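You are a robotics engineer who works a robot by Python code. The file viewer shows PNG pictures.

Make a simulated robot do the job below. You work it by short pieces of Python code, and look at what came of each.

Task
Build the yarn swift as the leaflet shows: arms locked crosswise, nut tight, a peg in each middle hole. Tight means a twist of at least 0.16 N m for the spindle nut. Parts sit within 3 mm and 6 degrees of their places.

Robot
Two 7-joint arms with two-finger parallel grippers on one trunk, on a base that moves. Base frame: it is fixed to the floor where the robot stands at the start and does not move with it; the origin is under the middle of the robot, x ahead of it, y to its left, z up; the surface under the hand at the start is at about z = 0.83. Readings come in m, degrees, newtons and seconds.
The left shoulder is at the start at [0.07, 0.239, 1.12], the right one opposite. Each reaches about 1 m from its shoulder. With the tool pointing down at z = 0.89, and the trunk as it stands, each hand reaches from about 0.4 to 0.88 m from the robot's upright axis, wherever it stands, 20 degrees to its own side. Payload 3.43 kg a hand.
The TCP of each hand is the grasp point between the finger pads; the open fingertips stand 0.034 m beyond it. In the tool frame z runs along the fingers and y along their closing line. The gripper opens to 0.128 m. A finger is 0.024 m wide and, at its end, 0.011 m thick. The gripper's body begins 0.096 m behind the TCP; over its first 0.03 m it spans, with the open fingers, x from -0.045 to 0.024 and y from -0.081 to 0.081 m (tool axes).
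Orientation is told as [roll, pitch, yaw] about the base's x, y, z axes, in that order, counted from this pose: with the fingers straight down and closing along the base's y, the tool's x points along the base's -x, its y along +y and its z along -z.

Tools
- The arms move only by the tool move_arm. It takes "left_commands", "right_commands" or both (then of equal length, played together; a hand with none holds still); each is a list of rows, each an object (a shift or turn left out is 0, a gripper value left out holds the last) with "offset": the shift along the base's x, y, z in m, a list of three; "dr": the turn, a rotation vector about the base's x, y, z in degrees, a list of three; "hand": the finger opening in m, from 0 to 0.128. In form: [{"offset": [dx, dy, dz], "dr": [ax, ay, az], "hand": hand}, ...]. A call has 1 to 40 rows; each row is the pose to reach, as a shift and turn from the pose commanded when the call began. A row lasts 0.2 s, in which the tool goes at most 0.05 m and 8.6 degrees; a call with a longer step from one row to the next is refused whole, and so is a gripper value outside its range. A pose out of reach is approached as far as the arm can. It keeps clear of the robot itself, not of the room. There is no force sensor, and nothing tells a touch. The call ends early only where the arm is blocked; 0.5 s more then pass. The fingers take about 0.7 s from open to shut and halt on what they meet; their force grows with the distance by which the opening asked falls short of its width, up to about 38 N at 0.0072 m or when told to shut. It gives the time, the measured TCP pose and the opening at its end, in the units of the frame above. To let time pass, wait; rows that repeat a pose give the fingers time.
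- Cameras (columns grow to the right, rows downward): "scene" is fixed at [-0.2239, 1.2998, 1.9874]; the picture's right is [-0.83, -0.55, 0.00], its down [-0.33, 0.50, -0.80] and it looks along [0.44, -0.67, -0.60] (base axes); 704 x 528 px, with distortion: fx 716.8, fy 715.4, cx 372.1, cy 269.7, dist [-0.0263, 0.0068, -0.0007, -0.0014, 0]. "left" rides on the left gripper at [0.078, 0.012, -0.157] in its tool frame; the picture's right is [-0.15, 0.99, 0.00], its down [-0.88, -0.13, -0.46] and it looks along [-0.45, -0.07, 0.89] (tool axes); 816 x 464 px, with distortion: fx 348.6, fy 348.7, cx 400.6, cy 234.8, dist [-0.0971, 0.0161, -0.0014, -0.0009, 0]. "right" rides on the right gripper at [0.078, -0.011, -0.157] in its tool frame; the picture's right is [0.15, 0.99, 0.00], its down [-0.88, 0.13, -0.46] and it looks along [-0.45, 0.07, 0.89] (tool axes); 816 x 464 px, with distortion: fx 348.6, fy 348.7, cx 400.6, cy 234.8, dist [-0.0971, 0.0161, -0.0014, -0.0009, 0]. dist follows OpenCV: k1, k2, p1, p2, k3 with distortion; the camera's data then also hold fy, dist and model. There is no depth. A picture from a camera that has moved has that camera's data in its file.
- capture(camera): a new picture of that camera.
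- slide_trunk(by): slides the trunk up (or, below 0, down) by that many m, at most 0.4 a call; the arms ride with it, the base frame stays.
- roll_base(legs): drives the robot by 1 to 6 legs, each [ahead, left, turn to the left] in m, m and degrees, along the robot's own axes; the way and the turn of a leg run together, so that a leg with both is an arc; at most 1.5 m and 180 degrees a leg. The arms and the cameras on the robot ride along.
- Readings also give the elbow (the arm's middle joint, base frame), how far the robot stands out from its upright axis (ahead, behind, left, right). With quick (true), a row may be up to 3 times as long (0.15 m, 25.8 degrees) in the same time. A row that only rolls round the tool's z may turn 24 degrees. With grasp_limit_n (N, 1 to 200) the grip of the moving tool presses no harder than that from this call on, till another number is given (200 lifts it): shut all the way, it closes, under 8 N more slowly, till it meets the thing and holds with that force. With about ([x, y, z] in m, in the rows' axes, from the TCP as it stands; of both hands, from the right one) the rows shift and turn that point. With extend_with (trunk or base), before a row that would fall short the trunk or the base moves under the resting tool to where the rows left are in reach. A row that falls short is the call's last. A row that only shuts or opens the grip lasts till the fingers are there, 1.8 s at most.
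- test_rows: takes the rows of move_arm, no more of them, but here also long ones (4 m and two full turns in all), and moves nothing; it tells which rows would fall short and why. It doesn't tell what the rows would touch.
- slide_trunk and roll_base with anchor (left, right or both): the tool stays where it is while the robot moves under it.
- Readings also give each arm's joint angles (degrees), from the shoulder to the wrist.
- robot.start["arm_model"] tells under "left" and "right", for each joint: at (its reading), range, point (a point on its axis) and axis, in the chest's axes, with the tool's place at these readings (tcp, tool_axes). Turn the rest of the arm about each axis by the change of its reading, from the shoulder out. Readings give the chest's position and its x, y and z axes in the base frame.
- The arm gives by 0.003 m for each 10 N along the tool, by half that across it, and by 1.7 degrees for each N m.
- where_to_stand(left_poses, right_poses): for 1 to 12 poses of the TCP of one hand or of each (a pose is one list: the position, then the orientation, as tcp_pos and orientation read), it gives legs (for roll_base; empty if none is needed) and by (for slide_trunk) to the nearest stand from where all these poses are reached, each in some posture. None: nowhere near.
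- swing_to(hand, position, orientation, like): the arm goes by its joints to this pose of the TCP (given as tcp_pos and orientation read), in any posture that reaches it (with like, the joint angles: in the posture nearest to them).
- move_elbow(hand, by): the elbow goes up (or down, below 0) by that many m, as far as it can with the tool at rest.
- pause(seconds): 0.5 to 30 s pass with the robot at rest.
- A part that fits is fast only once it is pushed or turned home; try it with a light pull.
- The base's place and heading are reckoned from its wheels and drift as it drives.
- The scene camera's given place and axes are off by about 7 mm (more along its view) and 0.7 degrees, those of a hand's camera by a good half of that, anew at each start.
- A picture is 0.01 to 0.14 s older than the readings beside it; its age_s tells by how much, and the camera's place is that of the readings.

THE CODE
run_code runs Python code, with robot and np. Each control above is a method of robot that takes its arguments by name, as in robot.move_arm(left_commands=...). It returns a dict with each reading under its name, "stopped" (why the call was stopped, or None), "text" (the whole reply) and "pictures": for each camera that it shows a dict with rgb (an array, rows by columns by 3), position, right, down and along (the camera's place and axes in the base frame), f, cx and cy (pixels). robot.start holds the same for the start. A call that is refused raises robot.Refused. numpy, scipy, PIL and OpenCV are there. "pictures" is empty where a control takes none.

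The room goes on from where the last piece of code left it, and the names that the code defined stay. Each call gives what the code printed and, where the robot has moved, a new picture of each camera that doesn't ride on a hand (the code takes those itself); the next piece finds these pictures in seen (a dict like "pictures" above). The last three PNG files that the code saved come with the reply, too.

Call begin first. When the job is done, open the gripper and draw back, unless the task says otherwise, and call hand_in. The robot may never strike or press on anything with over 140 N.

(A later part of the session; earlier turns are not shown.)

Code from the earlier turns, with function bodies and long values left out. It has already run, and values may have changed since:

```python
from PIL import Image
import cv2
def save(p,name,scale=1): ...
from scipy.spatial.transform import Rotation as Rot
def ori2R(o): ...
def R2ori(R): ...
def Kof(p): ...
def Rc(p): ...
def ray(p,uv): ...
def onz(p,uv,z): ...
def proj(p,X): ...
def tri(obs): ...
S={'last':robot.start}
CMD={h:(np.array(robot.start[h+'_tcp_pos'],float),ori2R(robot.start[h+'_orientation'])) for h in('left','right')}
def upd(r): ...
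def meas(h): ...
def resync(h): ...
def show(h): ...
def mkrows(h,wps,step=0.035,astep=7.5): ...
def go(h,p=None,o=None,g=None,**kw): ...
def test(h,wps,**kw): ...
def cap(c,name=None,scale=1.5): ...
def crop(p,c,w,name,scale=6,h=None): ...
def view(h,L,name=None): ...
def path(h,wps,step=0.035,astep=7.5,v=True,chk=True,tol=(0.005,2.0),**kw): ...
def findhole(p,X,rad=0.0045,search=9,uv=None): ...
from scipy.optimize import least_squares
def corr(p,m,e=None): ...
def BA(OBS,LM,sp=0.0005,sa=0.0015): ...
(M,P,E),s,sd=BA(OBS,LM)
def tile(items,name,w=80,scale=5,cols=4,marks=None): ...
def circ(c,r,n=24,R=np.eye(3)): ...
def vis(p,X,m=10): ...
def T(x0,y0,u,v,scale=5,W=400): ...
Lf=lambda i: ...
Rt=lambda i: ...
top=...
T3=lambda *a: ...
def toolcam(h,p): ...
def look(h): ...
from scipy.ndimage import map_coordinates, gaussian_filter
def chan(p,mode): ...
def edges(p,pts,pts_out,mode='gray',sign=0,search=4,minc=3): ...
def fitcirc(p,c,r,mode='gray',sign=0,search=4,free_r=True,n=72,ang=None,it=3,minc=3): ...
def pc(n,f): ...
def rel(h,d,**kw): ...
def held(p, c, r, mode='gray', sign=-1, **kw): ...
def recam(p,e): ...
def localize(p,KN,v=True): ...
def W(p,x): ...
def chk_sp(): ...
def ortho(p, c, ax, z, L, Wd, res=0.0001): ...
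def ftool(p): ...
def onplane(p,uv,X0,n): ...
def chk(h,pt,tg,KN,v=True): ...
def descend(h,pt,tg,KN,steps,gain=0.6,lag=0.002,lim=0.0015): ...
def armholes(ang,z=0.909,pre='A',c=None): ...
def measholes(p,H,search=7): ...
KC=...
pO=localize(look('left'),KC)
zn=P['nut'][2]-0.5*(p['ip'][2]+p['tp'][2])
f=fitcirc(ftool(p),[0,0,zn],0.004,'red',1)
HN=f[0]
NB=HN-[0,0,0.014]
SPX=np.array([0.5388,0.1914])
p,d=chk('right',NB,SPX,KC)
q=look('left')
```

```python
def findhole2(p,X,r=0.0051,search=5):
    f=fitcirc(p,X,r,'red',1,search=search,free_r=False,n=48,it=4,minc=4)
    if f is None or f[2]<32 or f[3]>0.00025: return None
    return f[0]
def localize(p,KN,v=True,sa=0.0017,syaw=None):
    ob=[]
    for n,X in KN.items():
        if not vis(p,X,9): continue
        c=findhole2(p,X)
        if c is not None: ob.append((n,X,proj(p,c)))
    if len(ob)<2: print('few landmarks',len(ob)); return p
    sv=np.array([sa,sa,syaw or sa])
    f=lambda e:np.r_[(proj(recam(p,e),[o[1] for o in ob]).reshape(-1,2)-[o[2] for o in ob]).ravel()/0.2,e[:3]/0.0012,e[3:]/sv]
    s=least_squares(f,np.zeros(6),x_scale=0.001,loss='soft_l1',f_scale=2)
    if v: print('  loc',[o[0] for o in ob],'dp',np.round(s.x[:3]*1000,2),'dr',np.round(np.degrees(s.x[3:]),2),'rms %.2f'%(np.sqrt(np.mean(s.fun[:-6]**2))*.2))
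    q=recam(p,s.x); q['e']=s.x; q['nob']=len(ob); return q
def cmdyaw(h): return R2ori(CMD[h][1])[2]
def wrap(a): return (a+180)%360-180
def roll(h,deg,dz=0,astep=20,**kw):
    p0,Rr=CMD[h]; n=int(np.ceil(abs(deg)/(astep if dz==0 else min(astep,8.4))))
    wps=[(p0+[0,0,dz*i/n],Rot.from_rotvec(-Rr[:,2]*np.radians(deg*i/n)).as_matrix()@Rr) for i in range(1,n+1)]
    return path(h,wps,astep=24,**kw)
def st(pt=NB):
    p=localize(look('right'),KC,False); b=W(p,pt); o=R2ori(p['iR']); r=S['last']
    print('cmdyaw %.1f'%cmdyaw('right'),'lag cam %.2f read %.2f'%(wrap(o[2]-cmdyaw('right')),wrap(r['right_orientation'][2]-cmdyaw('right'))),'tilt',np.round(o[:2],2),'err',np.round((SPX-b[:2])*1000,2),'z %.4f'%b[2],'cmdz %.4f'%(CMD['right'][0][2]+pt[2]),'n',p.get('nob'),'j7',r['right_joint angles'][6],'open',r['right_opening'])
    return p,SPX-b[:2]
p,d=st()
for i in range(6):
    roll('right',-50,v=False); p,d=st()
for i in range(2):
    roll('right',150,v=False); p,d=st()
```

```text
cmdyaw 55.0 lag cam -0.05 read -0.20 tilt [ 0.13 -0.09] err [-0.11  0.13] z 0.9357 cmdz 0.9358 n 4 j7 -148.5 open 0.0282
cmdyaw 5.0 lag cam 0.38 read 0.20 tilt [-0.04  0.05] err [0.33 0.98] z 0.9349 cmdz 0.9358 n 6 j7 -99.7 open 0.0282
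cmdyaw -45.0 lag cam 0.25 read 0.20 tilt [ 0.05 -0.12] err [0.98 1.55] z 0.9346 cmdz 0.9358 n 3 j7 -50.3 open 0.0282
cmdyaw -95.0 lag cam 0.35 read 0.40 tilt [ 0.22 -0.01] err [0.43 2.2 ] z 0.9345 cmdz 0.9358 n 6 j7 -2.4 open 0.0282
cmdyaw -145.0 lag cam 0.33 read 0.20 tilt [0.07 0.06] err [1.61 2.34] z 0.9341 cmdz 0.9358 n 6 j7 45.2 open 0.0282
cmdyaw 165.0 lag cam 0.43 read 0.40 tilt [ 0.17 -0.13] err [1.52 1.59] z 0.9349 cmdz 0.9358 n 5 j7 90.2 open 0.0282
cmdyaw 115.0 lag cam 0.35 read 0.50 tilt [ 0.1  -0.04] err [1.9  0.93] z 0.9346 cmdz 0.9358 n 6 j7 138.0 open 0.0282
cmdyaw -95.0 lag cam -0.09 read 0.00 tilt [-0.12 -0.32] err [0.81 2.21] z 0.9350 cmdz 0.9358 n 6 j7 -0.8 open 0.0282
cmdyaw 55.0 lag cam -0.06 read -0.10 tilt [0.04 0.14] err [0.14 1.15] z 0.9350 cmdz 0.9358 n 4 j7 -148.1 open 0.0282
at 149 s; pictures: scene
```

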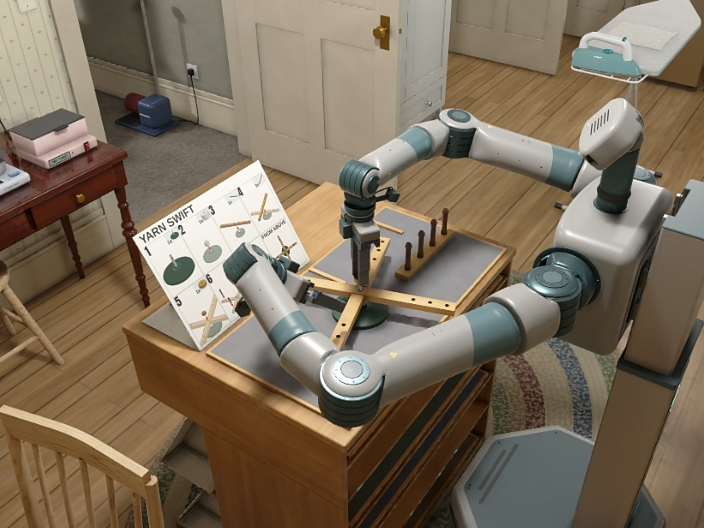

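```python
def side(name=None):
    q=look('left'); u=proj(q,[*SPX,0.92]); x0,y0=int(u[0])-35,int(u[1])-35
    im=np.array(Image.fromarray(np.ascontiguousarray(q['rgb'][y0:y0+70,x0:x0+70][::-1,::-1])).resize((420,420),Image.BICUBIC))
    return im
def topv(p):
    u=proj(ftool(p),HN); x0,y0=int(u[0])-42,int(u[1])-46
    return np.array(Image.fromarray(p['rgb'][y0:y0+84,x0:x0+84]).resize((420,420),Image.BICUBIC))
def sheet(L,name='a.png'): save(np.hstack([np.vstack(x) for x in L]),name)
L=[]
rel('right',[0.8*d[0],0.8*d[1],-0.005],v=False); p,d=st()
rel('right',[0.7*d[0],0.7*d[1],-0.0025],v=False); p,d=st()
rel('right',[0.6*d[0],0.6*d[1],-0.001],v=False); p,d=st(); L.append((side(),topv(p)))
for i in range(3):
    rel('right',[0.5*d[0],0.5*d[1],-0.0012],v=False); p,d=st(); L.append((side(),topv(p)))
sheet(L)
```

```text
cmdyaw 55.0 lag cam -0.23 read -0.30 tilt [-0.01  0.15] err [ 0.62 -0.14] z 0.9306 cmdz 0.9308 n 2 j7 -147.8 open 0.0282
cmdyaw 55.0 lag cam -0.24 read -0.30 tilt [0.06 0.05] err [0.58 0.7 ] z 0.9284 cmdz 0.9283 n 2 j7 -147.7 open 0.0282
cmdyaw 55.0 lag cam -0.17 read -0.30 tilt [-0.06  0.11] err [0.5  0.18] z 0.9270 cmdz 0.9273 n 3 j7 -147.8 open 0.0282
cmdyaw 55.0 lag cam -0.19 read -0.30 tilt [-0.05  0.13] err [0.05 0.46] z 0.9254 cmdz 0.9261 n 3 j7 -147.8 open 0.0282
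cmdyaw 55.0 lag cam -0.18 read -0.30 tilt [0.04 0.15] err [-0.25  0.13] z 0.9241 cmdz 0.9249 n 3 j7 -147.9 open 0.0282
cmdyaw 55.0 lag cam -0.17 read -0.30 tilt [-0.07  0.14] err [0.29 0.06] z 0.9229 cmdz 0.9237 n 3 j7 -147.7 open 0.0282
at 153 s; pictures: scene, a.png
```

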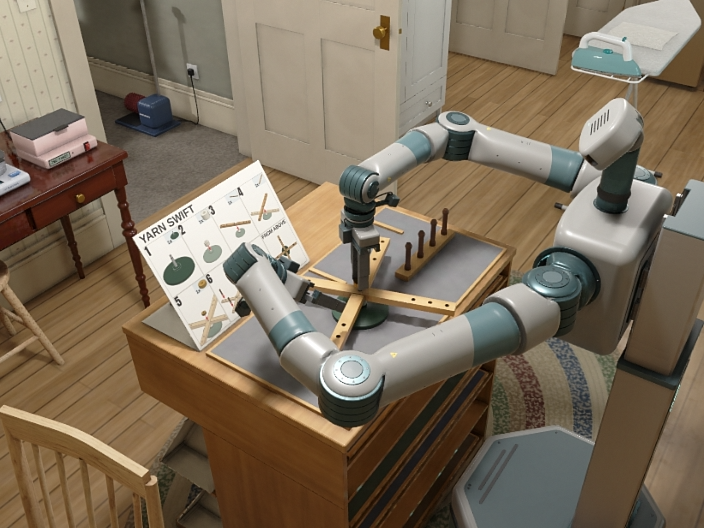

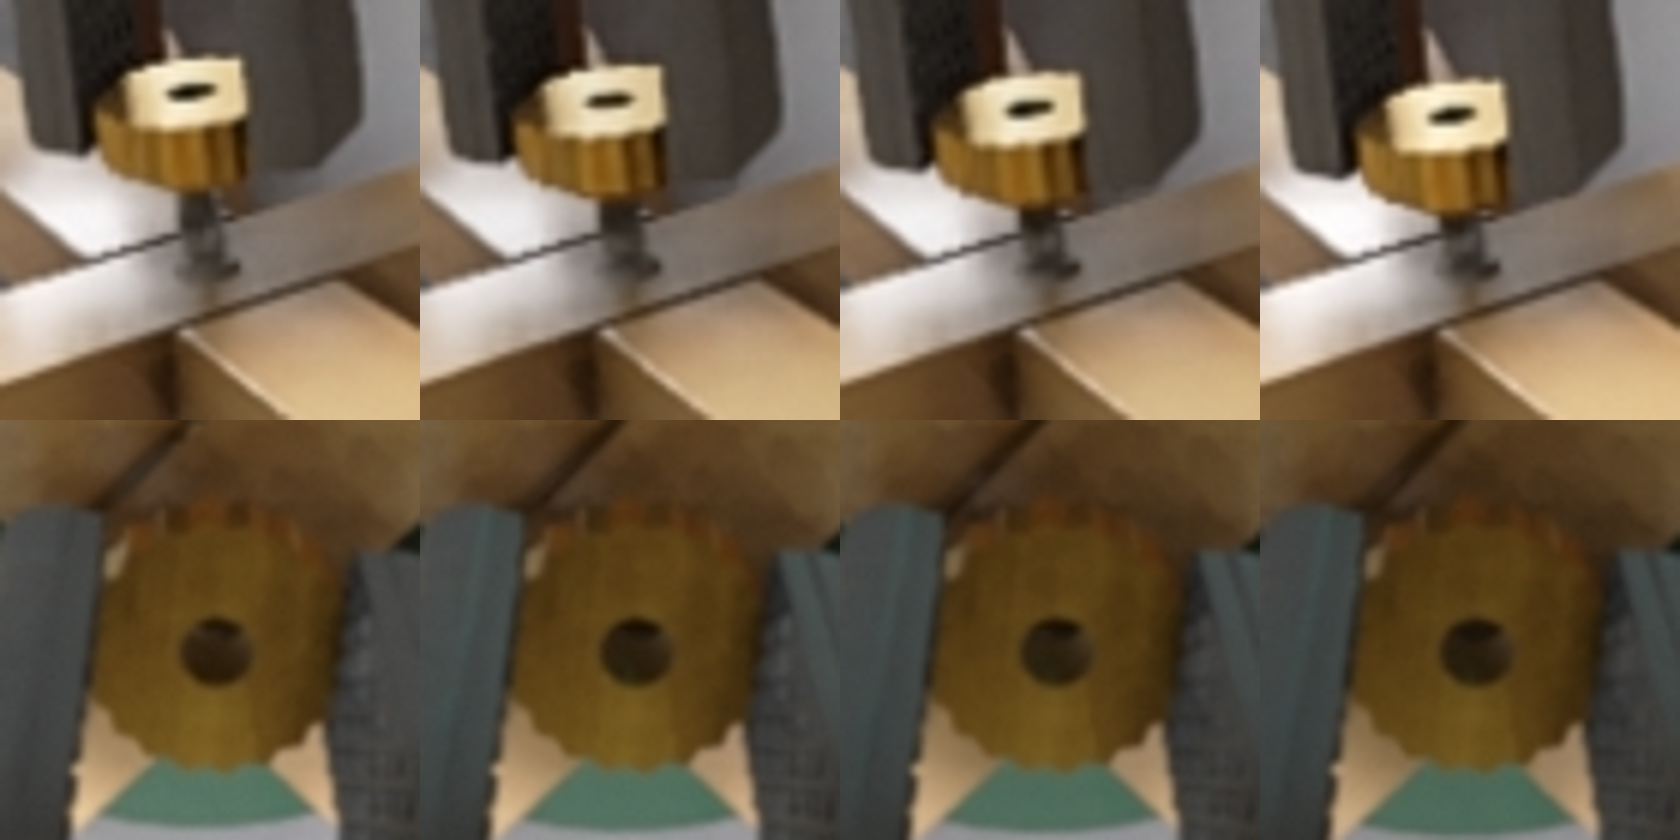

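```python
def nutz(zg,pr=True):
    # height of the nut's top from the side camera, relative to holes of the cross
    q=look('left'); u=proj(q,[*SPX,zg]); g=q['rgb'][...,0].astype(np.float32)
    x0,y0=int(round(u[0]))-9,int(round(u[1]))-5
    w=g[y0:y0+11,x0:x0+19]; k=np.unravel_index(np.argmin(gaussian_filter(w,(0.7,2))[2:-2,4:-4]),(7,11)); cy,cx=k[0]+2+y0,k[1]+4+x0
    w=g[cy-2:cy+3,cx-6:cx+7]; hi=np.percentile(w,80); m=np.clip(hi*0.85-w,0,None); yy,xx=np.mgrid[cy-2:cy+3,cx-6:cx+7]
    uv=np.array([(m*xx).sum(),(m*yy).sum()])/m.sum()
    n=np.array([q['position'][0]-SPX[0],q['position'][1]-SPX[1],0]); X=onplane(q,uv,np.r_[SPX,0.92],n)
    # reference: the base rim's near edge is static; use holes instead
    ref=[]
    for nme in ('A4','B2','B1'):
        b=findhole(q,KC[nme],search=6)
        if b: ref.append(b[1]-proj(q,KC[nme]))
    off=np.mean(ref,0) if ref else np.zeros(2)
    X2=onplane(q,uv-off,np.r_[SPX,0.92],n)
    if pr: print('   side: uv',np.round(uv,2),'nut bottom z %.4f (raw %.4f) lateral %.1f nref %d'%(X2[2]-0.014,X[2]-0.014,(X2[0]-SPX[0])*1000,len(ref)))
    return X2[2]-0.014
zb=nutz(0.937)
L=[]
for i in range(4):
    z0=zb
    rel('right',[0.4*d[0],0.4*d[1],-0.001],v=False); p,d=st(); zb=nutz(zb+0.0135); L.append((side(),topv(p)))
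    if z0-zb<0.0004: break
sheet(L)
```

```text
side: uv [405.43 220.23] nut bottom z 0.9239 (raw 0.9214) lateral -1.1 nref 1
cmdyaw 55.0 lag cam -0.16 read -0.30 tilt [-0.01  0.16] err [-0.44  0.39] z 0.9215 cmdz 0.9227 n 3 j7 -147.9 open 0.0282
   side: uv [412.  225.5] nut bottom z 0.9301 (raw 0.9275) lateral 4.7 nref 1
at 153 s; pictures: scene, a.png
```

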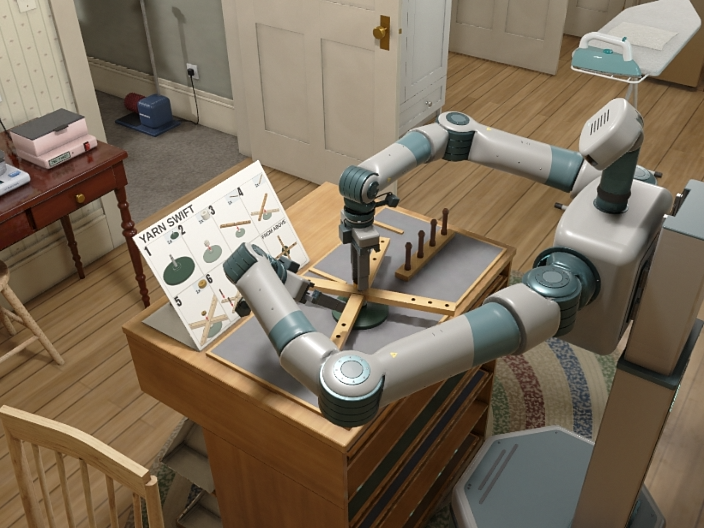

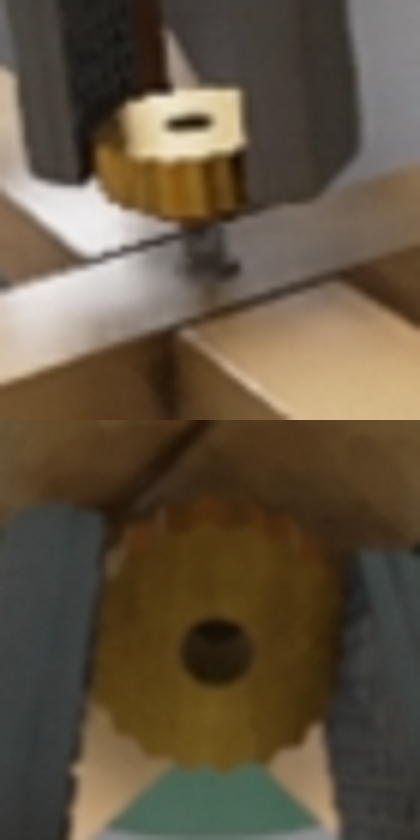

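```python
def nutz(zg,pr=True):
    q=look('left'); g=q['rgb'][...,0].astype(np.float32)
    ref=[]
    for nme in ('A4','A5','B2','B1','B4'):
        b=findhole(q,KC[nme],rad=0.0032,search=6)
        if b: ref.append(b[1]-proj(q,KC[nme]))
    off=np.median(ref,0) if ref else np.zeros(2)
    u=proj(q,[*SPX,zg+0.014])+off
    bh=cv2.morphologyEx(g,cv2.MORPH_BLACKHAT,np.ones((7,1),np.uint8))
    x0,y0=int(round(u[0])),int(round(u[1]))
    w=gaussian_filter(bh,(0.6,2))[y0-4:y0+5,x0-3:x0+4]; k=np.unravel_index(np.argmax(w),w.shape); cy,cx=k[0]+y0-4,k[1]+x0-3
    m=bh[cy-2:cy+3,cx-5:cx+6]; m=np.clip(m-0.15*m.max(),0,None); yy,xx=np.mgrid[cy-2:cy+3,cx-5:cx+6]
    uv=np.array([(m*xx).sum(),(m*yy).sum()])/m.sum()
    n=np.array([q['position'][0]-SPX[0],q['position'][1]-SPX[1],0]); X2=onplane(q,uv-off,np.r_[SPX,0.92],n)
    if pr: print('   side: uv',np.round(uv,2),'off',np.round(off,2),'nut bottom z %.4f lateral %.1f nref %d'%(X2[2]-0.014,(X2[0]-SPX[0])*1000,len(ref)))
    return X2[2]-0.014
zb=nutz(0.922)
L=[]
for i in range(4):
    z0=zb
    rel('right',[0.4*d[0],0.4*d[1],-0.001],v=False); p,d=st(); zb=nutz(zb-0.0005); L.append((side(),topv(p)))
    if z0-zb<0.0004: break
sheet(L)
```

```text
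side: uv [405.95 218.97] off [ 1.52 -2.63] nut bottom z 0.9227 lateral -0.4 nref 1
cmdyaw 55.0 lag cam 0.23 read 0.20 tilt [-0.1   0.27] err [ 0.03 -0.37] z 0.9210 cmdz 0.9217 n 3 j7 -148.3 open 0.0282
   side: uv [405.27 218.25] off [ 1.53 -2.61] nut bottom z 0.9218 lateral -0.9 nref 1
cmdyaw 55.0 lag cam 0.29 read 0.20 tilt [-0.07  0.28] err [-0.38 -0.39] z 0.9198 cmdz 0.9207 n 3 j7 -148.4 open 0.0282
   side: uv [405.74 217.07] off [ 1.67 -2.65] nut bottom z 0.9207 lateral -0.4 nref 1
cmdyaw 55.0 lag cam 0.26 read 0.40 tilt [-0.19  0.32] err [-0.31  0.02] z 0.9186 cmdz 0.9197 n 2 j7 -148.2 open 0.0282
   side: uv [405.12 216.03] off [ 1.42 -2.64] nut bottom z 0.9196 lateral -0.7 nref 1
cmdyaw 55.0 lag cam 0.28 read 0.30 tilt [-0.2   0.19] err [-0.27  0.26] z 0.9174 cmdz 0.9187 n 3 j7 -148.1 open 0.0283
   side: uv [405.44 214.8 ] off [ 1.56 -2.69] nut bottom z 0.9182 lateral -0.4 nref 1
at 155 s; pictures: scene, a.png
```

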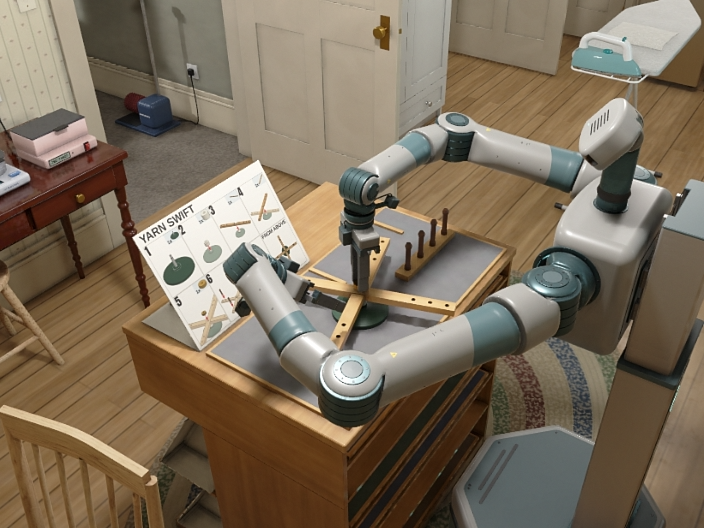

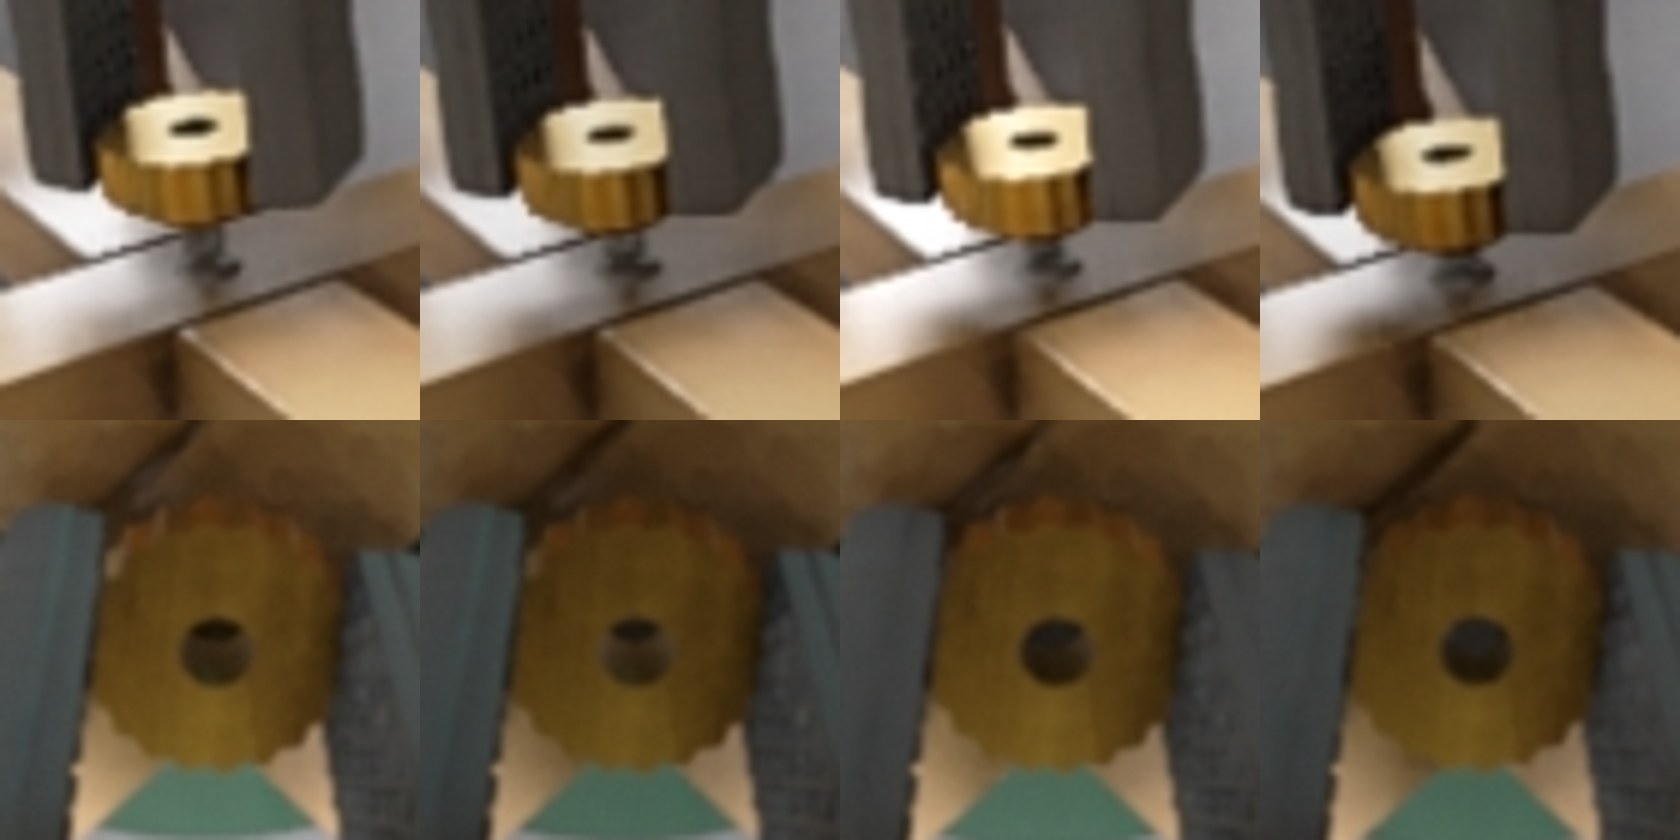

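```python
L=[]
for i in range(7):
    z0=zb
    rel('right',[0.4*d[0],0.4*d[1],-0.001],v=False); p,d=st(); zb=nutz(zb-0.0005); L.append((side(),topv(p)))
    if z0-zb<0.0005: break
sheet(L[-4:])
```

```text
cmdyaw 55.0 lag cam 0.19 read 0.30 tilt [-0.12  0.19] err [-0.54  0.33] z 0.9174 cmdz 0.9177 n 2 j7 -148.1 open 0.0282
   side: uv [405.34 214.76] off [ 1.49 -2.7 ] nut bottom z 0.9182 lateral -0.4 nref 1
at 156 s; pictures: scene, a.png
```

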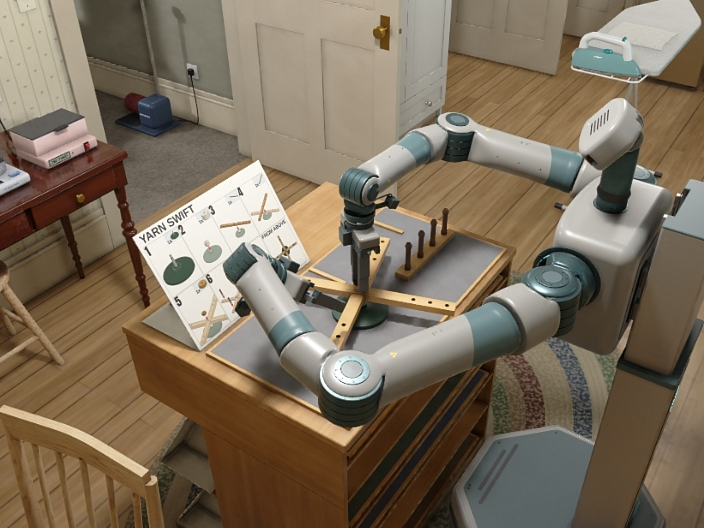

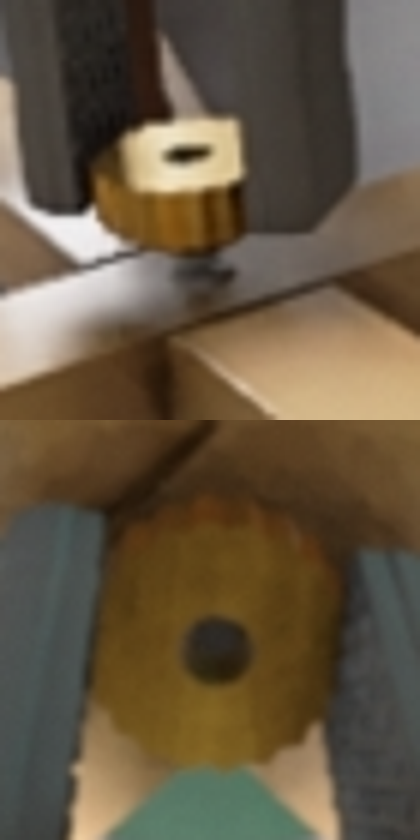

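```python
rel('right',[0.4*d[0],0.4*d[1],-0.0008],v=False); p,d=st(); zb=nutz(zb)
L=[]
if zb>0.9176:
  for i in range(6):
    rel_d=np.array([0.4*d[0],0.4*d[1],-0.0002])
    R=Rot.from_euler('z',-50,degrees=True).as_matrix()@CMD['right'][1]
    go('right',CMD['right'][0]+rel_d,R,astep=8.4,v=False); p,d=st(); zb=nutz(zb); L.append((side(),topv(p)))
  sheet(L[::2]+L[-1:])
```

```text
cmdyaw 55.0 lag cam 0.27 read 0.30 tilt [-0.24  0.17] err [-0.28  0.24] z 0.9174 cmdz 0.9169 n 3 j7 -148.1 open 0.0282
   side: uv [405.4 214.7] off [ 1.54 -2.55] nut bottom z 0.9181 lateral -0.3 nref 1
cmdyaw 5.0 lag cam 0.48 read 0.30 tilt [-0.17  0.01] err [-0.3   0.36] z 0.9170 cmdz 0.9167 n 6 j7 -98.6 open 0.0282
   side: uv [407.15 219.36] off [ 1.44 -2.69] nut bottom z 0.9231 lateral 0.8 nref 1
cmdyaw -45.0 lag cam 0.04 read 0.00 tilt [-0.02 -0.02] err [-0.44  0.47] z 0.9170 cmdz 0.9165 n 3 j7 -48.8 open 0.0282
   side: uv [403.64 215.06] off [ 1.38 -2.58] nut bottom z 0.9183 lateral -2.0 nref 1
cmdyaw -95.0 lag cam -0.01 read -0.10 tilt [ 0.12 -0.07] err [-0.4   0.47] z 0.9168 cmdz 0.9163 n 6 j7 0.2 open 0.0282
   side: uv [405.08 214.58] off [-0.15 -0.62] nut bottom z 0.9173 lateral 0.1 nref 1
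cmdyaw -145.0 lag cam 0.45 read 0.30 tilt [0.17 0.27] err [-0.15  0.5 ] z 0.9165 cmdz 0.9161 n 6 j7 48.6 open 0.0282
   side: uv [405.67 214.07] off [-0.34 -0.8 ] nut bottom z 0.9171 lateral 0.7 nref 1
cmdyaw 165.0 lag cam -0.00 read -0.10 tilt [-0.05  0.22] err [-0.05  0.48] z 0.9161 cmdz 0.9159 n 4 j7 96.0 open 0.0282
   side: uv [404.   218.19] off [-0.35 -0.68] nut bottom z 0.9213 lateral -1.1 nref 1
cmdyaw 115.0 lag cam 0.03 read -0.00 tilt [-0.23  0.09] err [-0.38  0.04] z 0.9160 cmdz 0.9157 n 6 j7 142.0 open 0.0282
   side: uv [405.1  213.57] off [-1.74 -1.88] nut bottom z 0.9174 lateral 0.6 nref 1
at 166 s; pictures: scene, a.png
```

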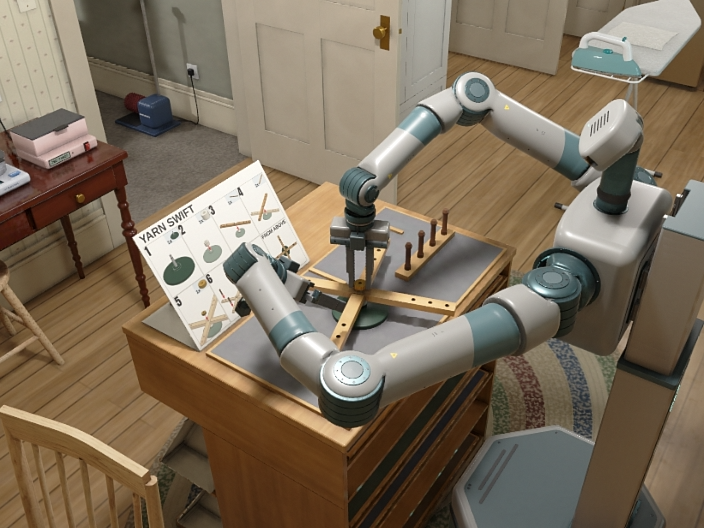

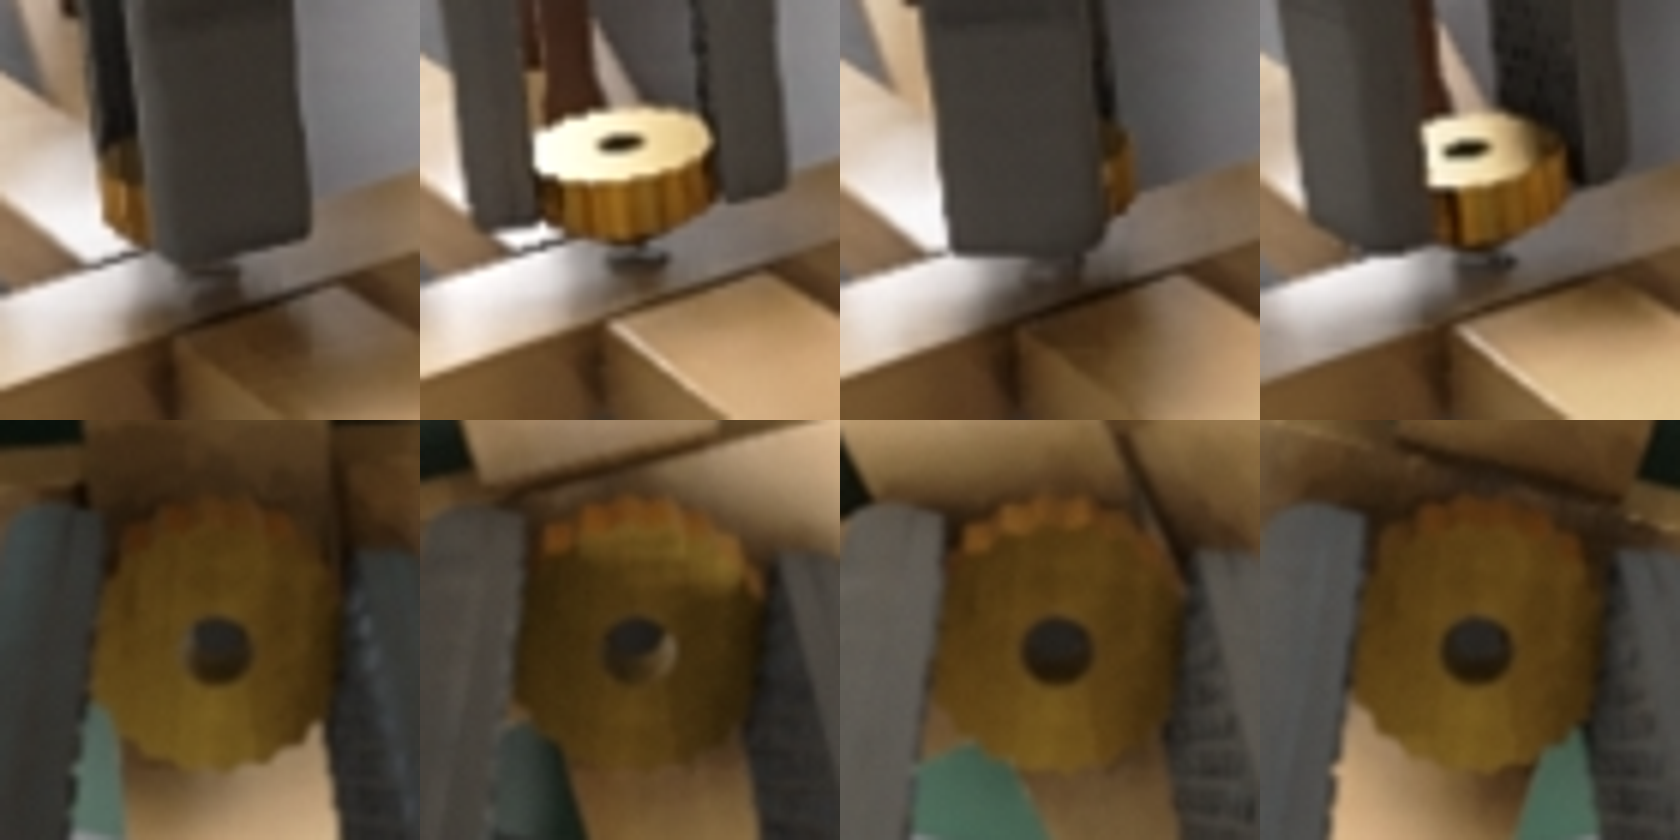

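```python
def flute(p,c,N=None):
    q=ftool(p); t=np.radians(np.r_[np.arange(-40,40.1,1.0)])
    g=chan(p,'rbn'); g=gaussian_filter(g,0.5); gg=gaussian_filter(chan(p,'gray'),0.5); out=[]
    X=np.array(c)+0.0153*np.c_[np.cos(t),np.sin(t),0*t]; u=proj(q,X)
    s=map_coordinates(g,[u[:,1],u[:,0]],order=1); s=s-gaussian_filter(s,12); w=np.hanning(len(t))
    if N is None: return [(n,round(float(abs((s*w*np.exp(-1j*n*t)).sum())),1)) for n in (14,16,18,20,22,24)]
    z=(s*w*np.exp(-1j*N*t)).sum(); return -np.degrees(np.angle(z))/N,abs(z)
print(flute(p,HN))
def inhand(p):
    f=fitcirc(ftool(p),HN,0.004,'red',1,search=3,free_r=False,minc=1)
    return f
pc('hole',inhand(p))
z0=W(p,NB)[2]
rel('right',[0,0,0.002],v=False); p,d=st(); pc('hole',inhand(p)); nutz(0.917)
rel('right',[0,0,-0.0012],v=False); p,d=st(); pc('hole',inhand(p)); nutz(0.917)
```

```text
[(14, 57.3), (16, 64.0), (18, 57.7), (20, 67.6), (22, 81.6), (24, 75.3)]
hole ('c', array([ 0.0001,  0.0003, -0.0252]), 'r 4.00', 'n', 72, 'med 0.17')
cmdyaw 115.0 lag cam -0.07 read -0.10 tilt [-0.21  0.1 ] err [-0.4   0.04] z 0.9160 cmdz 0.9177 n 6 j7 142.0 open 0.0282
hole ('c', array([ 0.    ,  0.0004, -0.0252]), 'r 4.00', 'n', 72, 'med 0.18')
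   side: uv [404.92 213.72] off [-1.79 -1.9 ] nut bottom z 0.9173 lateral 0.6 nref 1
cmdyaw 115.0 lag cam -0.06 read -0.10 tilt [-0.16  0.11] err [-0.4   0.03] z 0.9160 cmdz 0.9165 n 6 j7 142.0 open 0.0282
hole ('c', array([ 0.0001,  0.0004, -0.0252]), 'r 4.00', 'n', 72, 'med 0.19')
   side: uv [404.9  213.67] off [-1.88 -1.62] nut bottom z 0.9173 lateral 0.7 nref 1
at 167 s; pictures: scene
```

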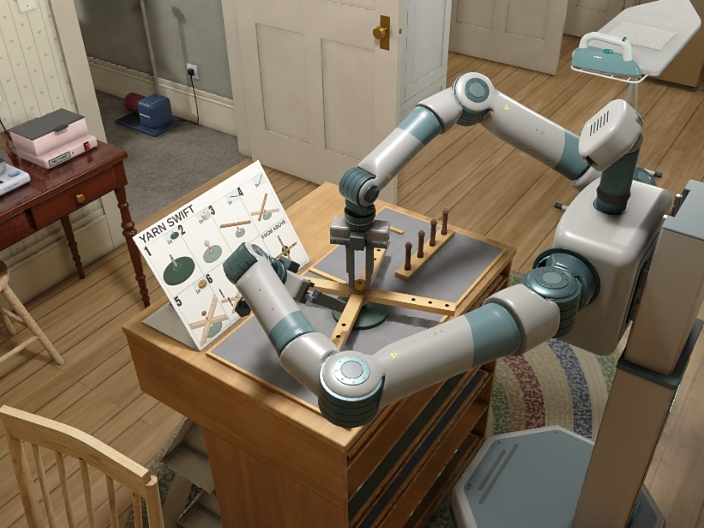

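```python
C0=np.array([0.0,0.0003,-0.038])   # point on the tool axis, at about the nut's underside
def rewind(zb,yaw0=60,ofs=0.0372):
    go('right',g=0.046,v=False)
    a=(yaw0-cmdyaw('right'))%360
    roll('right',a/2,v=False); roll('right',a/2,v=False)
    p,d=st(C0)
    for k in range(3):
        dz=zb+ofs-p['ip'][2]
        if np.linalg.norm(d)<0.0005 and abs(dz)<0.0007: break
        rel('right',[0.7*d[0],0.7*d[1],0.8*dz],v=False); p,d=st(C0)
    return p,d
def turn(deg,d,pitch=0.0015,gain=0.4):
    R=Rot.from_euler('z',-deg,degrees=True).as_matrix()@CMD['right'][1]
    go('right',CMD['right'][0]+[gain*d[0],gain*d[1],-pitch*deg/360],R,astep=8.4,v=False); return st(C0)
L=[]; zb=0.9160
for s_ in range(2):
    p,d=rewind(zb)
    go('right',g=0.0,grasp_limit_n=8,v=False); p,d=st(C0); zs=nutz(zb+0.001)
    for i in range(6):
        p,d=turn(50.5,d)
        if i in(2,5): zs=nutz(zs-0.0006); L.append((side(),topv(p)))
    zb=zs-0.0011
sheet(L)
```

```text
cmdyaw 60.0 lag cam 0.38 read 0.50 tilt [ 0.03 -0.17] err [ 1.11 -1.12] z 0.9169 cmdz 0.9177 n 2 j7 -153.0 open 0.0461
cmdyaw 60.0 lag cam 0.27 read 0.30 tilt [-0.01 -0.19] err [ 0.31 -0.8 ] z 0.9160 cmdz 0.9164 n 2 j7 -152.9 open 0.0461
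cmdyaw 60.0 lag cam 0.22 read 0.20 tilt [-0.01 -0.2 ] err [0.16 0.12] z 0.9149 cmdz 0.9157 n 2 j7 -152.8 open 0.0461
cmdyaw 60.0 lag cam 0.23 read 0.20 tilt [0.05 0.05] err [-0.62  0.32] z 0.9153 cmdz 0.9157 n 2 j7 -153.1 open 0.0297
   side: uv [404.79 213.8 ] off [-1.9  -1.87] nut bottom z 0.9174 lateral 0.6 nref 1
cmdyaw 9.5 lag cam 0.27 read 0.20 tilt [-0.05 -0.1 ] err [-0.26  0.41] z 0.9148 cmdz 0.9155 n 6 j7 -102.7 open 0.0297
cmdyaw -41.0 lag cam 0.16 read -0.00 tilt [ 0.14 -0.3 ] err [-0.13  0.56] z 0.9148 cmdz 0.9153 n 3 j7 -52.7 open 0.0297
cmdyaw -91.5 lag cam -0.01 read -0.10 tilt [-0.01 -0.31] err [-0.32  0.49] z 0.9147 cmdz 0.9151 n 6 j7 -3.2 open 0.0297
   side: uv [404.79 213.5 ] off [-1.95 -1.83] nut bottom z 0.9170 lateral 0.7 nref 1
cmdyaw -142.0 lag cam 0.19 read 0.00 tilt [ 0.16 -0.28] err [-0.   0.6] z 0.9144 cmdz 0.9149 n 5 j7 45.8 open 0.0297
cmdyaw 167.5 lag cam 0.17 read 0.00 tilt [ 0.32 -0.31] err [0.68 0.24] z 0.9139 cmdz 0.9146 n 5 j7 93.5 open 0.0296
cmdyaw 117.0 lag cam 0.22 read 0.30 tilt [0.25 0.03] err [-0.04 -0.63] z 0.9140 cmdz 0.9144 n 6 j7 140.2 open 0.0294
   side: uv [404.94 212.69] off [-1.91 -1.76] nut bottom z 0.9163 lateral 0.7 nref 1
cmdyaw 60.0 lag cam 0.42 read 0.30 tilt [ 0.19 -0.03] err [ 0.12 -1.14] z 0.9141 cmdz 0.9144 n 2 j7 -153.1 open 0.0462
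cmdyaw 60.0 lag cam 0.36 read 0.30 tilt [ 0.08 -0.05] err [ 0.32 -0.19] z 0.9142 cmdz 0.9147 n 2 j7 -153.0 open 0.0462
cmdyaw 60.0 lag cam 0.32 read 0.20 tilt [-0.01 -0.02] err [-0.76  0.01] z 0.9141 cmdz 0.9147 n 2 j7 -153.0 open 0.0306
   side: uv [404.79 212.81] off [-1.95 -1.85] nut bottom z 0.9164 lateral 0.8 nref 1
cmdyaw 9.5 lag cam 0.47 read 0.40 tilt [-0.25 -0.19] err [-0.62  0.41] z 0.9136 cmdz 0.9145 n 6 j7 -102.7 open 0.0306
cmdyaw -41.0 lag cam -0.02 read 0.00 tilt [-0.02 -0.44] err [-0.23  0.7 ] z 0.9135 cmdz 0.9143 n 3 j7 -52.4 open 0.0306
cmdyaw -91.5 lag cam 0.33 read 0.30 tilt [-0.1  -0.46] err [-0.39  0.43] z 0.9134 cmdz 0.9141 n 6 j7 -3.5 open 0.0304
   side: uv [404.55 212.41] off [-2.07 -1.86] nut bottom z 0.9159 lateral 0.6 nref 1
cmdyaw -142.0 lag cam 0.20 read 0.00 tilt [ 0.27 -0.29] err [-0.13  0.46] z 0.9131 cmdz 0.9139 n 5 j7 45.8 open 0.0304
cmdyaw 167.5 lag cam 0.43 read 0.20 tilt [0.08 0.27] err [0.21 0.23] z 0.9127 cmdz 0.9137 n 5 j7 94.3 open 0.0304
cmdyaw 117.0 lag cam -0.12 read 0.00 tilt [-0.05  0.32] err [ 0.03 -0.58] z 0.9128 cmdz 0.9134 n 6 j7 141.6 open 0.0304
   side: uv [404.35 212.03] off [-2.12 -2.  ] nut bottom z 0.9154 lateral 0.8 nref 1
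at 204 s; pictures: scene, a.png
```

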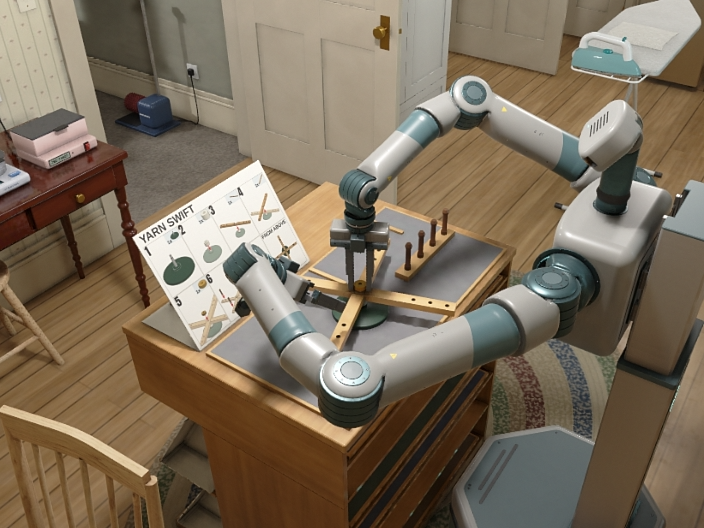

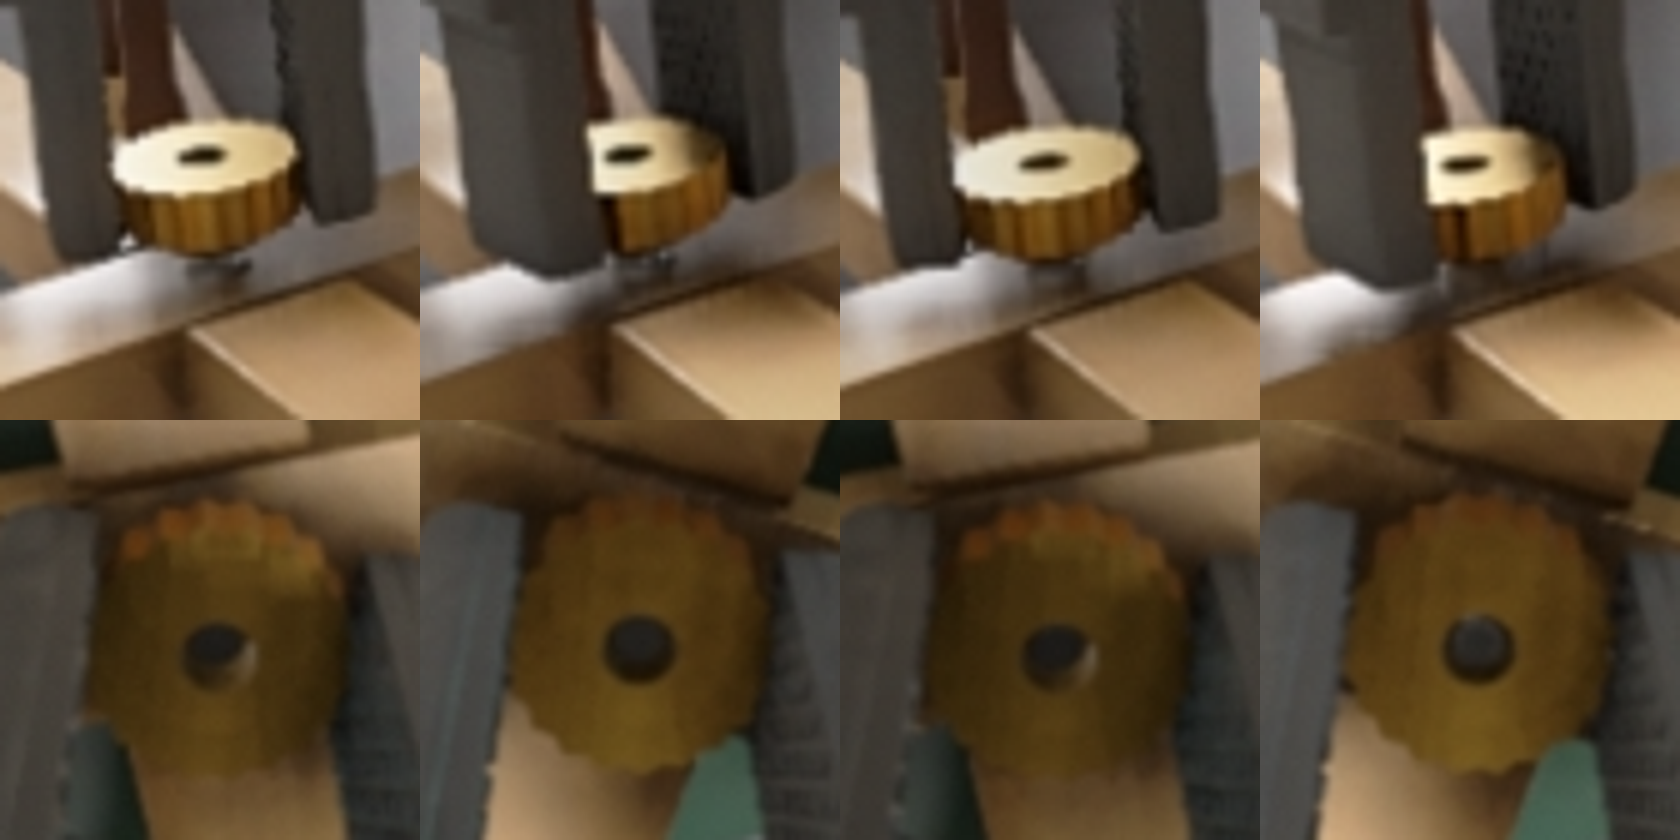

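```python
def lagof(p): return wrap(R2ori(p['iR'])[2]-cmdyaw('right'))
L=[]; stop=False
for s_ in range(3):
    p,d=rewind(zb)
    go('right',g=0.0,grasp_limit_n=8,v=False); p,d=st(C0)
    for i in range(6):
        p,d=turn(50.5,d,pitch=0.00125)
        if lagof(p)>0.65: stop=True; break
        if i in(2,5): zs=nutz(zs-0.0005)
    L.append((side(),topv(p)))
    zb=zs-0.0011
    if stop: break
sheet(L)
```

```text
cmdyaw 60.0 lag cam 0.48 read 0.50 tilt [0.14 0.06] err [ 0.37 -0.66] z 0.9123 cmdz 0.9134 n 2 j7 -153.2 open 0.0455
cmdyaw 60.0 lag cam 0.37 read 0.40 tilt [0.04 0.02] err [0.41 0.09] z 0.9133 cmdz 0.9144 n 2 j7 -153.0 open 0.0455
cmdyaw 60.0 lag cam 0.20 read 0.20 tilt [-0.19 -0.03] err [-0.63  0.35] z 0.9134 cmdz 0.9144 n 2 j7 -152.8 open 0.0298
cmdyaw 9.5 lag cam 0.29 read 0.20 tilt [-0.25 -0.1 ] err [-0.77  0.31] z 0.9136 cmdz 0.9143 n 6 j7 -102.7 open 0.0283
cmdyaw -41.0 lag cam 0.24 read 0.00 tilt [ 0.14 -0.21] err [-0.44  0.9 ] z 0.9135 cmdz 0.9141 n 3 j7 -52.7 open 0.0283
cmdyaw -91.5 lag cam 0.18 read 0.10 tilt [ 0.2  -0.42] err [-0.4  0.8] z 0.9134 cmdz 0.9139 n 6 j7 -2.8 open 0.0283
   side: uv [404.14 211.39] off [-2.29 -1.92] nut bottom z 0.9150 lateral 0.6 nref 1
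cmdyaw -142.0 lag cam 0.31 read 0.10 tilt [ 0.12 -0.23] err [0.18 0.66] z 0.9131 cmdz 0.9137 n 5 j7 46.3 open 0.0287
cmdyaw 167.5 lag cam 0.34 read 0.20 tilt [0.33 0.15] err [0.19 0.4 ] z 0.9127 cmdz 0.9136 n 5 j7 94.8 open 0.0287
cmdyaw 117.0 lag cam 0.23 read 0.10 tilt [-0.02  0.06] err [-0.19 -0.31] z 0.9128 cmdz 0.9134 n 6 j7 141.4 open 0.0285
   side: uv [404.41 211.14] off [-2.57 -1.98] nut bottom z 0.9147 lateral 0.8 nref 1
cmdyaw 60.0 lag cam 0.01 read 0.00 tilt [0.06 0.12] err [ 1.22 -1.77] z 0.9126 cmdz 0.9134 n 2 j7 -152.5 open 0.0466
cmdyaw 60.0 lag cam -0.00 read 0.00 tilt [0.1  0.25] err [-0.13 -0.72] z 0.9123 cmdz 0.9135 n 2 j7 -152.7 open 0.0466
cmdyaw 60.0 lag cam -0.04 read 0.00 tilt [0.15 0.17] err [ 0.25 -0.52] z 0.9131 cmdz 0.9139 n 2 j7 -152.6 open 0.0466
cmdyaw 60.0 lag cam -0.03 read 0.00 tilt [0.08 0.18] err [0.39 0.27] z 0.9133 cmdz 0.9137 n 2 j7 -152.5 open 0.0466
cmdyaw 60.0 lag cam -0.04 read -0.10 tilt [-0.21  0.07] err [-0.41  0.68] z 0.9131 cmdz 0.9137 n 2 j7 -152.4 open 0.0301
cmdyaw 9.5 lag cam 0.20 read 0.20 tilt [-0.17  0.08] err [0.12 0.48] z 0.9128 cmdz 0.9135 n 6 j7 -102.4 open 0.0301
cmdyaw -41.0 lag cam 0.34 read 0.10 tilt [ 0.15 -0.28] err [0.19 0.34] z 0.9127 cmdz 0.9133 n 3 j7 -52.3 open 0.0301
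cmdyaw -91.5 lag cam 0.43 read 0.30 tilt [-0.04 -0.27] err [-0.41  0.06] z 0.9126 cmdz 0.9131 n 6 j7 -2.9 open 0.0301
   side: uv [403.94 210.94] off [-2.57 -1.93] nut bottom z 0.9144 lateral 0.7 nref 1
cmdyaw -142.0 lag cam 0.38 read 0.00 tilt [-0.03 -0.24] err [-0.39  0.23] z 0.9123 cmdz 0.9130 n 5 j7 46.3 open 0.0301
cmdyaw 167.5 lag cam 0.36 read 0.20 tilt [ 0.27 -0.37] err [1.33 0.05] z 0.9116 cmdz 0.9128 n 5 j7 94.5 open 0.0294
cmdyaw 117.0 lag cam 0.05 read -0.00 tilt [ 0.13 -0.11] err [-0.08 -0.64] z 0.9119 cmdz 0.9126 n 6 j7 141.9 open 0.0293
   side: uv [404.07 210.6 ] off [-2.57 -1.94] nut bottom z 0.9142 lateral 0.7 nref 1
cmdyaw 60.0 lag cam 0.26 read 0.20 tilt [ 0.16 -0.3 ] err [-0.99  0.36] z 0.9124 cmdz 0.9126 n 2 j7 -152.7 open 0.0465
cmdyaw 60.0 lag cam 0.14 read 0.10 tilt [ 0.07 -0.26] err [ 0.34 -0.39] z 0.9122 cmdz 0.9125 n 2 j7 -152.4 open 0.0465
cmdyaw 60.0 lag cam 0.12 read 0.10 tilt [ 0.13 -0.33] err [-0.36 -0.18] z 0.9122 cmdz 0.9126 n 2 j7 -152.5 open 0.0465
cmdyaw 60.0 lag cam 0.12 read 0.20 tilt [-0.01  0.  ] err [-0.6   0.33] z 0.9119 cmdz 0.9126 n 2 j7 -152.6 open 0.0296
cmdyaw 9.5 lag cam 0.45 read 0.20 tilt [-0.23 -0.09] err [1.06 0.69] z 0.9111 cmdz 0.9125 n 6 j7 -102.3 open 0.0297
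cmdyaw -41.0 lag cam 0.45 read 0.30 tilt [ 0.08 -0.44] err [ 0.73 -0.12] z 0.9110 cmdz 0.9123 n 3 j7 -52.3 open 0.0304
cmdyaw -91.5 lag cam 0.26 read 0.10 tilt [-0.04 -0.28] err [-0.42  0.15] z 0.9111 cmdz 0.9121 n 6 j7 -2.7 open 0.0305
   side: uv [403.94 210.76] off [-2.67 -1.99] nut bottom z 0.9143 lateral 0.8 nref 1
cmdyaw -142.0 lag cam 0.16 read -0.00 tilt [ 0.39 -0.05] err [-0.66  0.03] z 0.9107 cmdz 0.9119 n 5 j7 47.0 open 0.0305
cmdyaw 167.5 lag cam 0.43 read 0.30 tilt [0.15 0.01] err [0.73 0.11] z 0.9103 cmdz 0.9118 n 4 j7 95.8 open 0.0306
cmdyaw 117.0 lag cam 0.29 read 0.20 tilt [0.27 0.08] err [ 0.25 -1.07] z 0.9105 cmdz 0.9116 n 6 j7 143.2 open 0.0296
   side: uv [404.24 210.42] off [-2.7  -2.15] nut bottom z 0.9143 lateral 0.8 nref 1
at 262 s; pictures: scene, a.png
```

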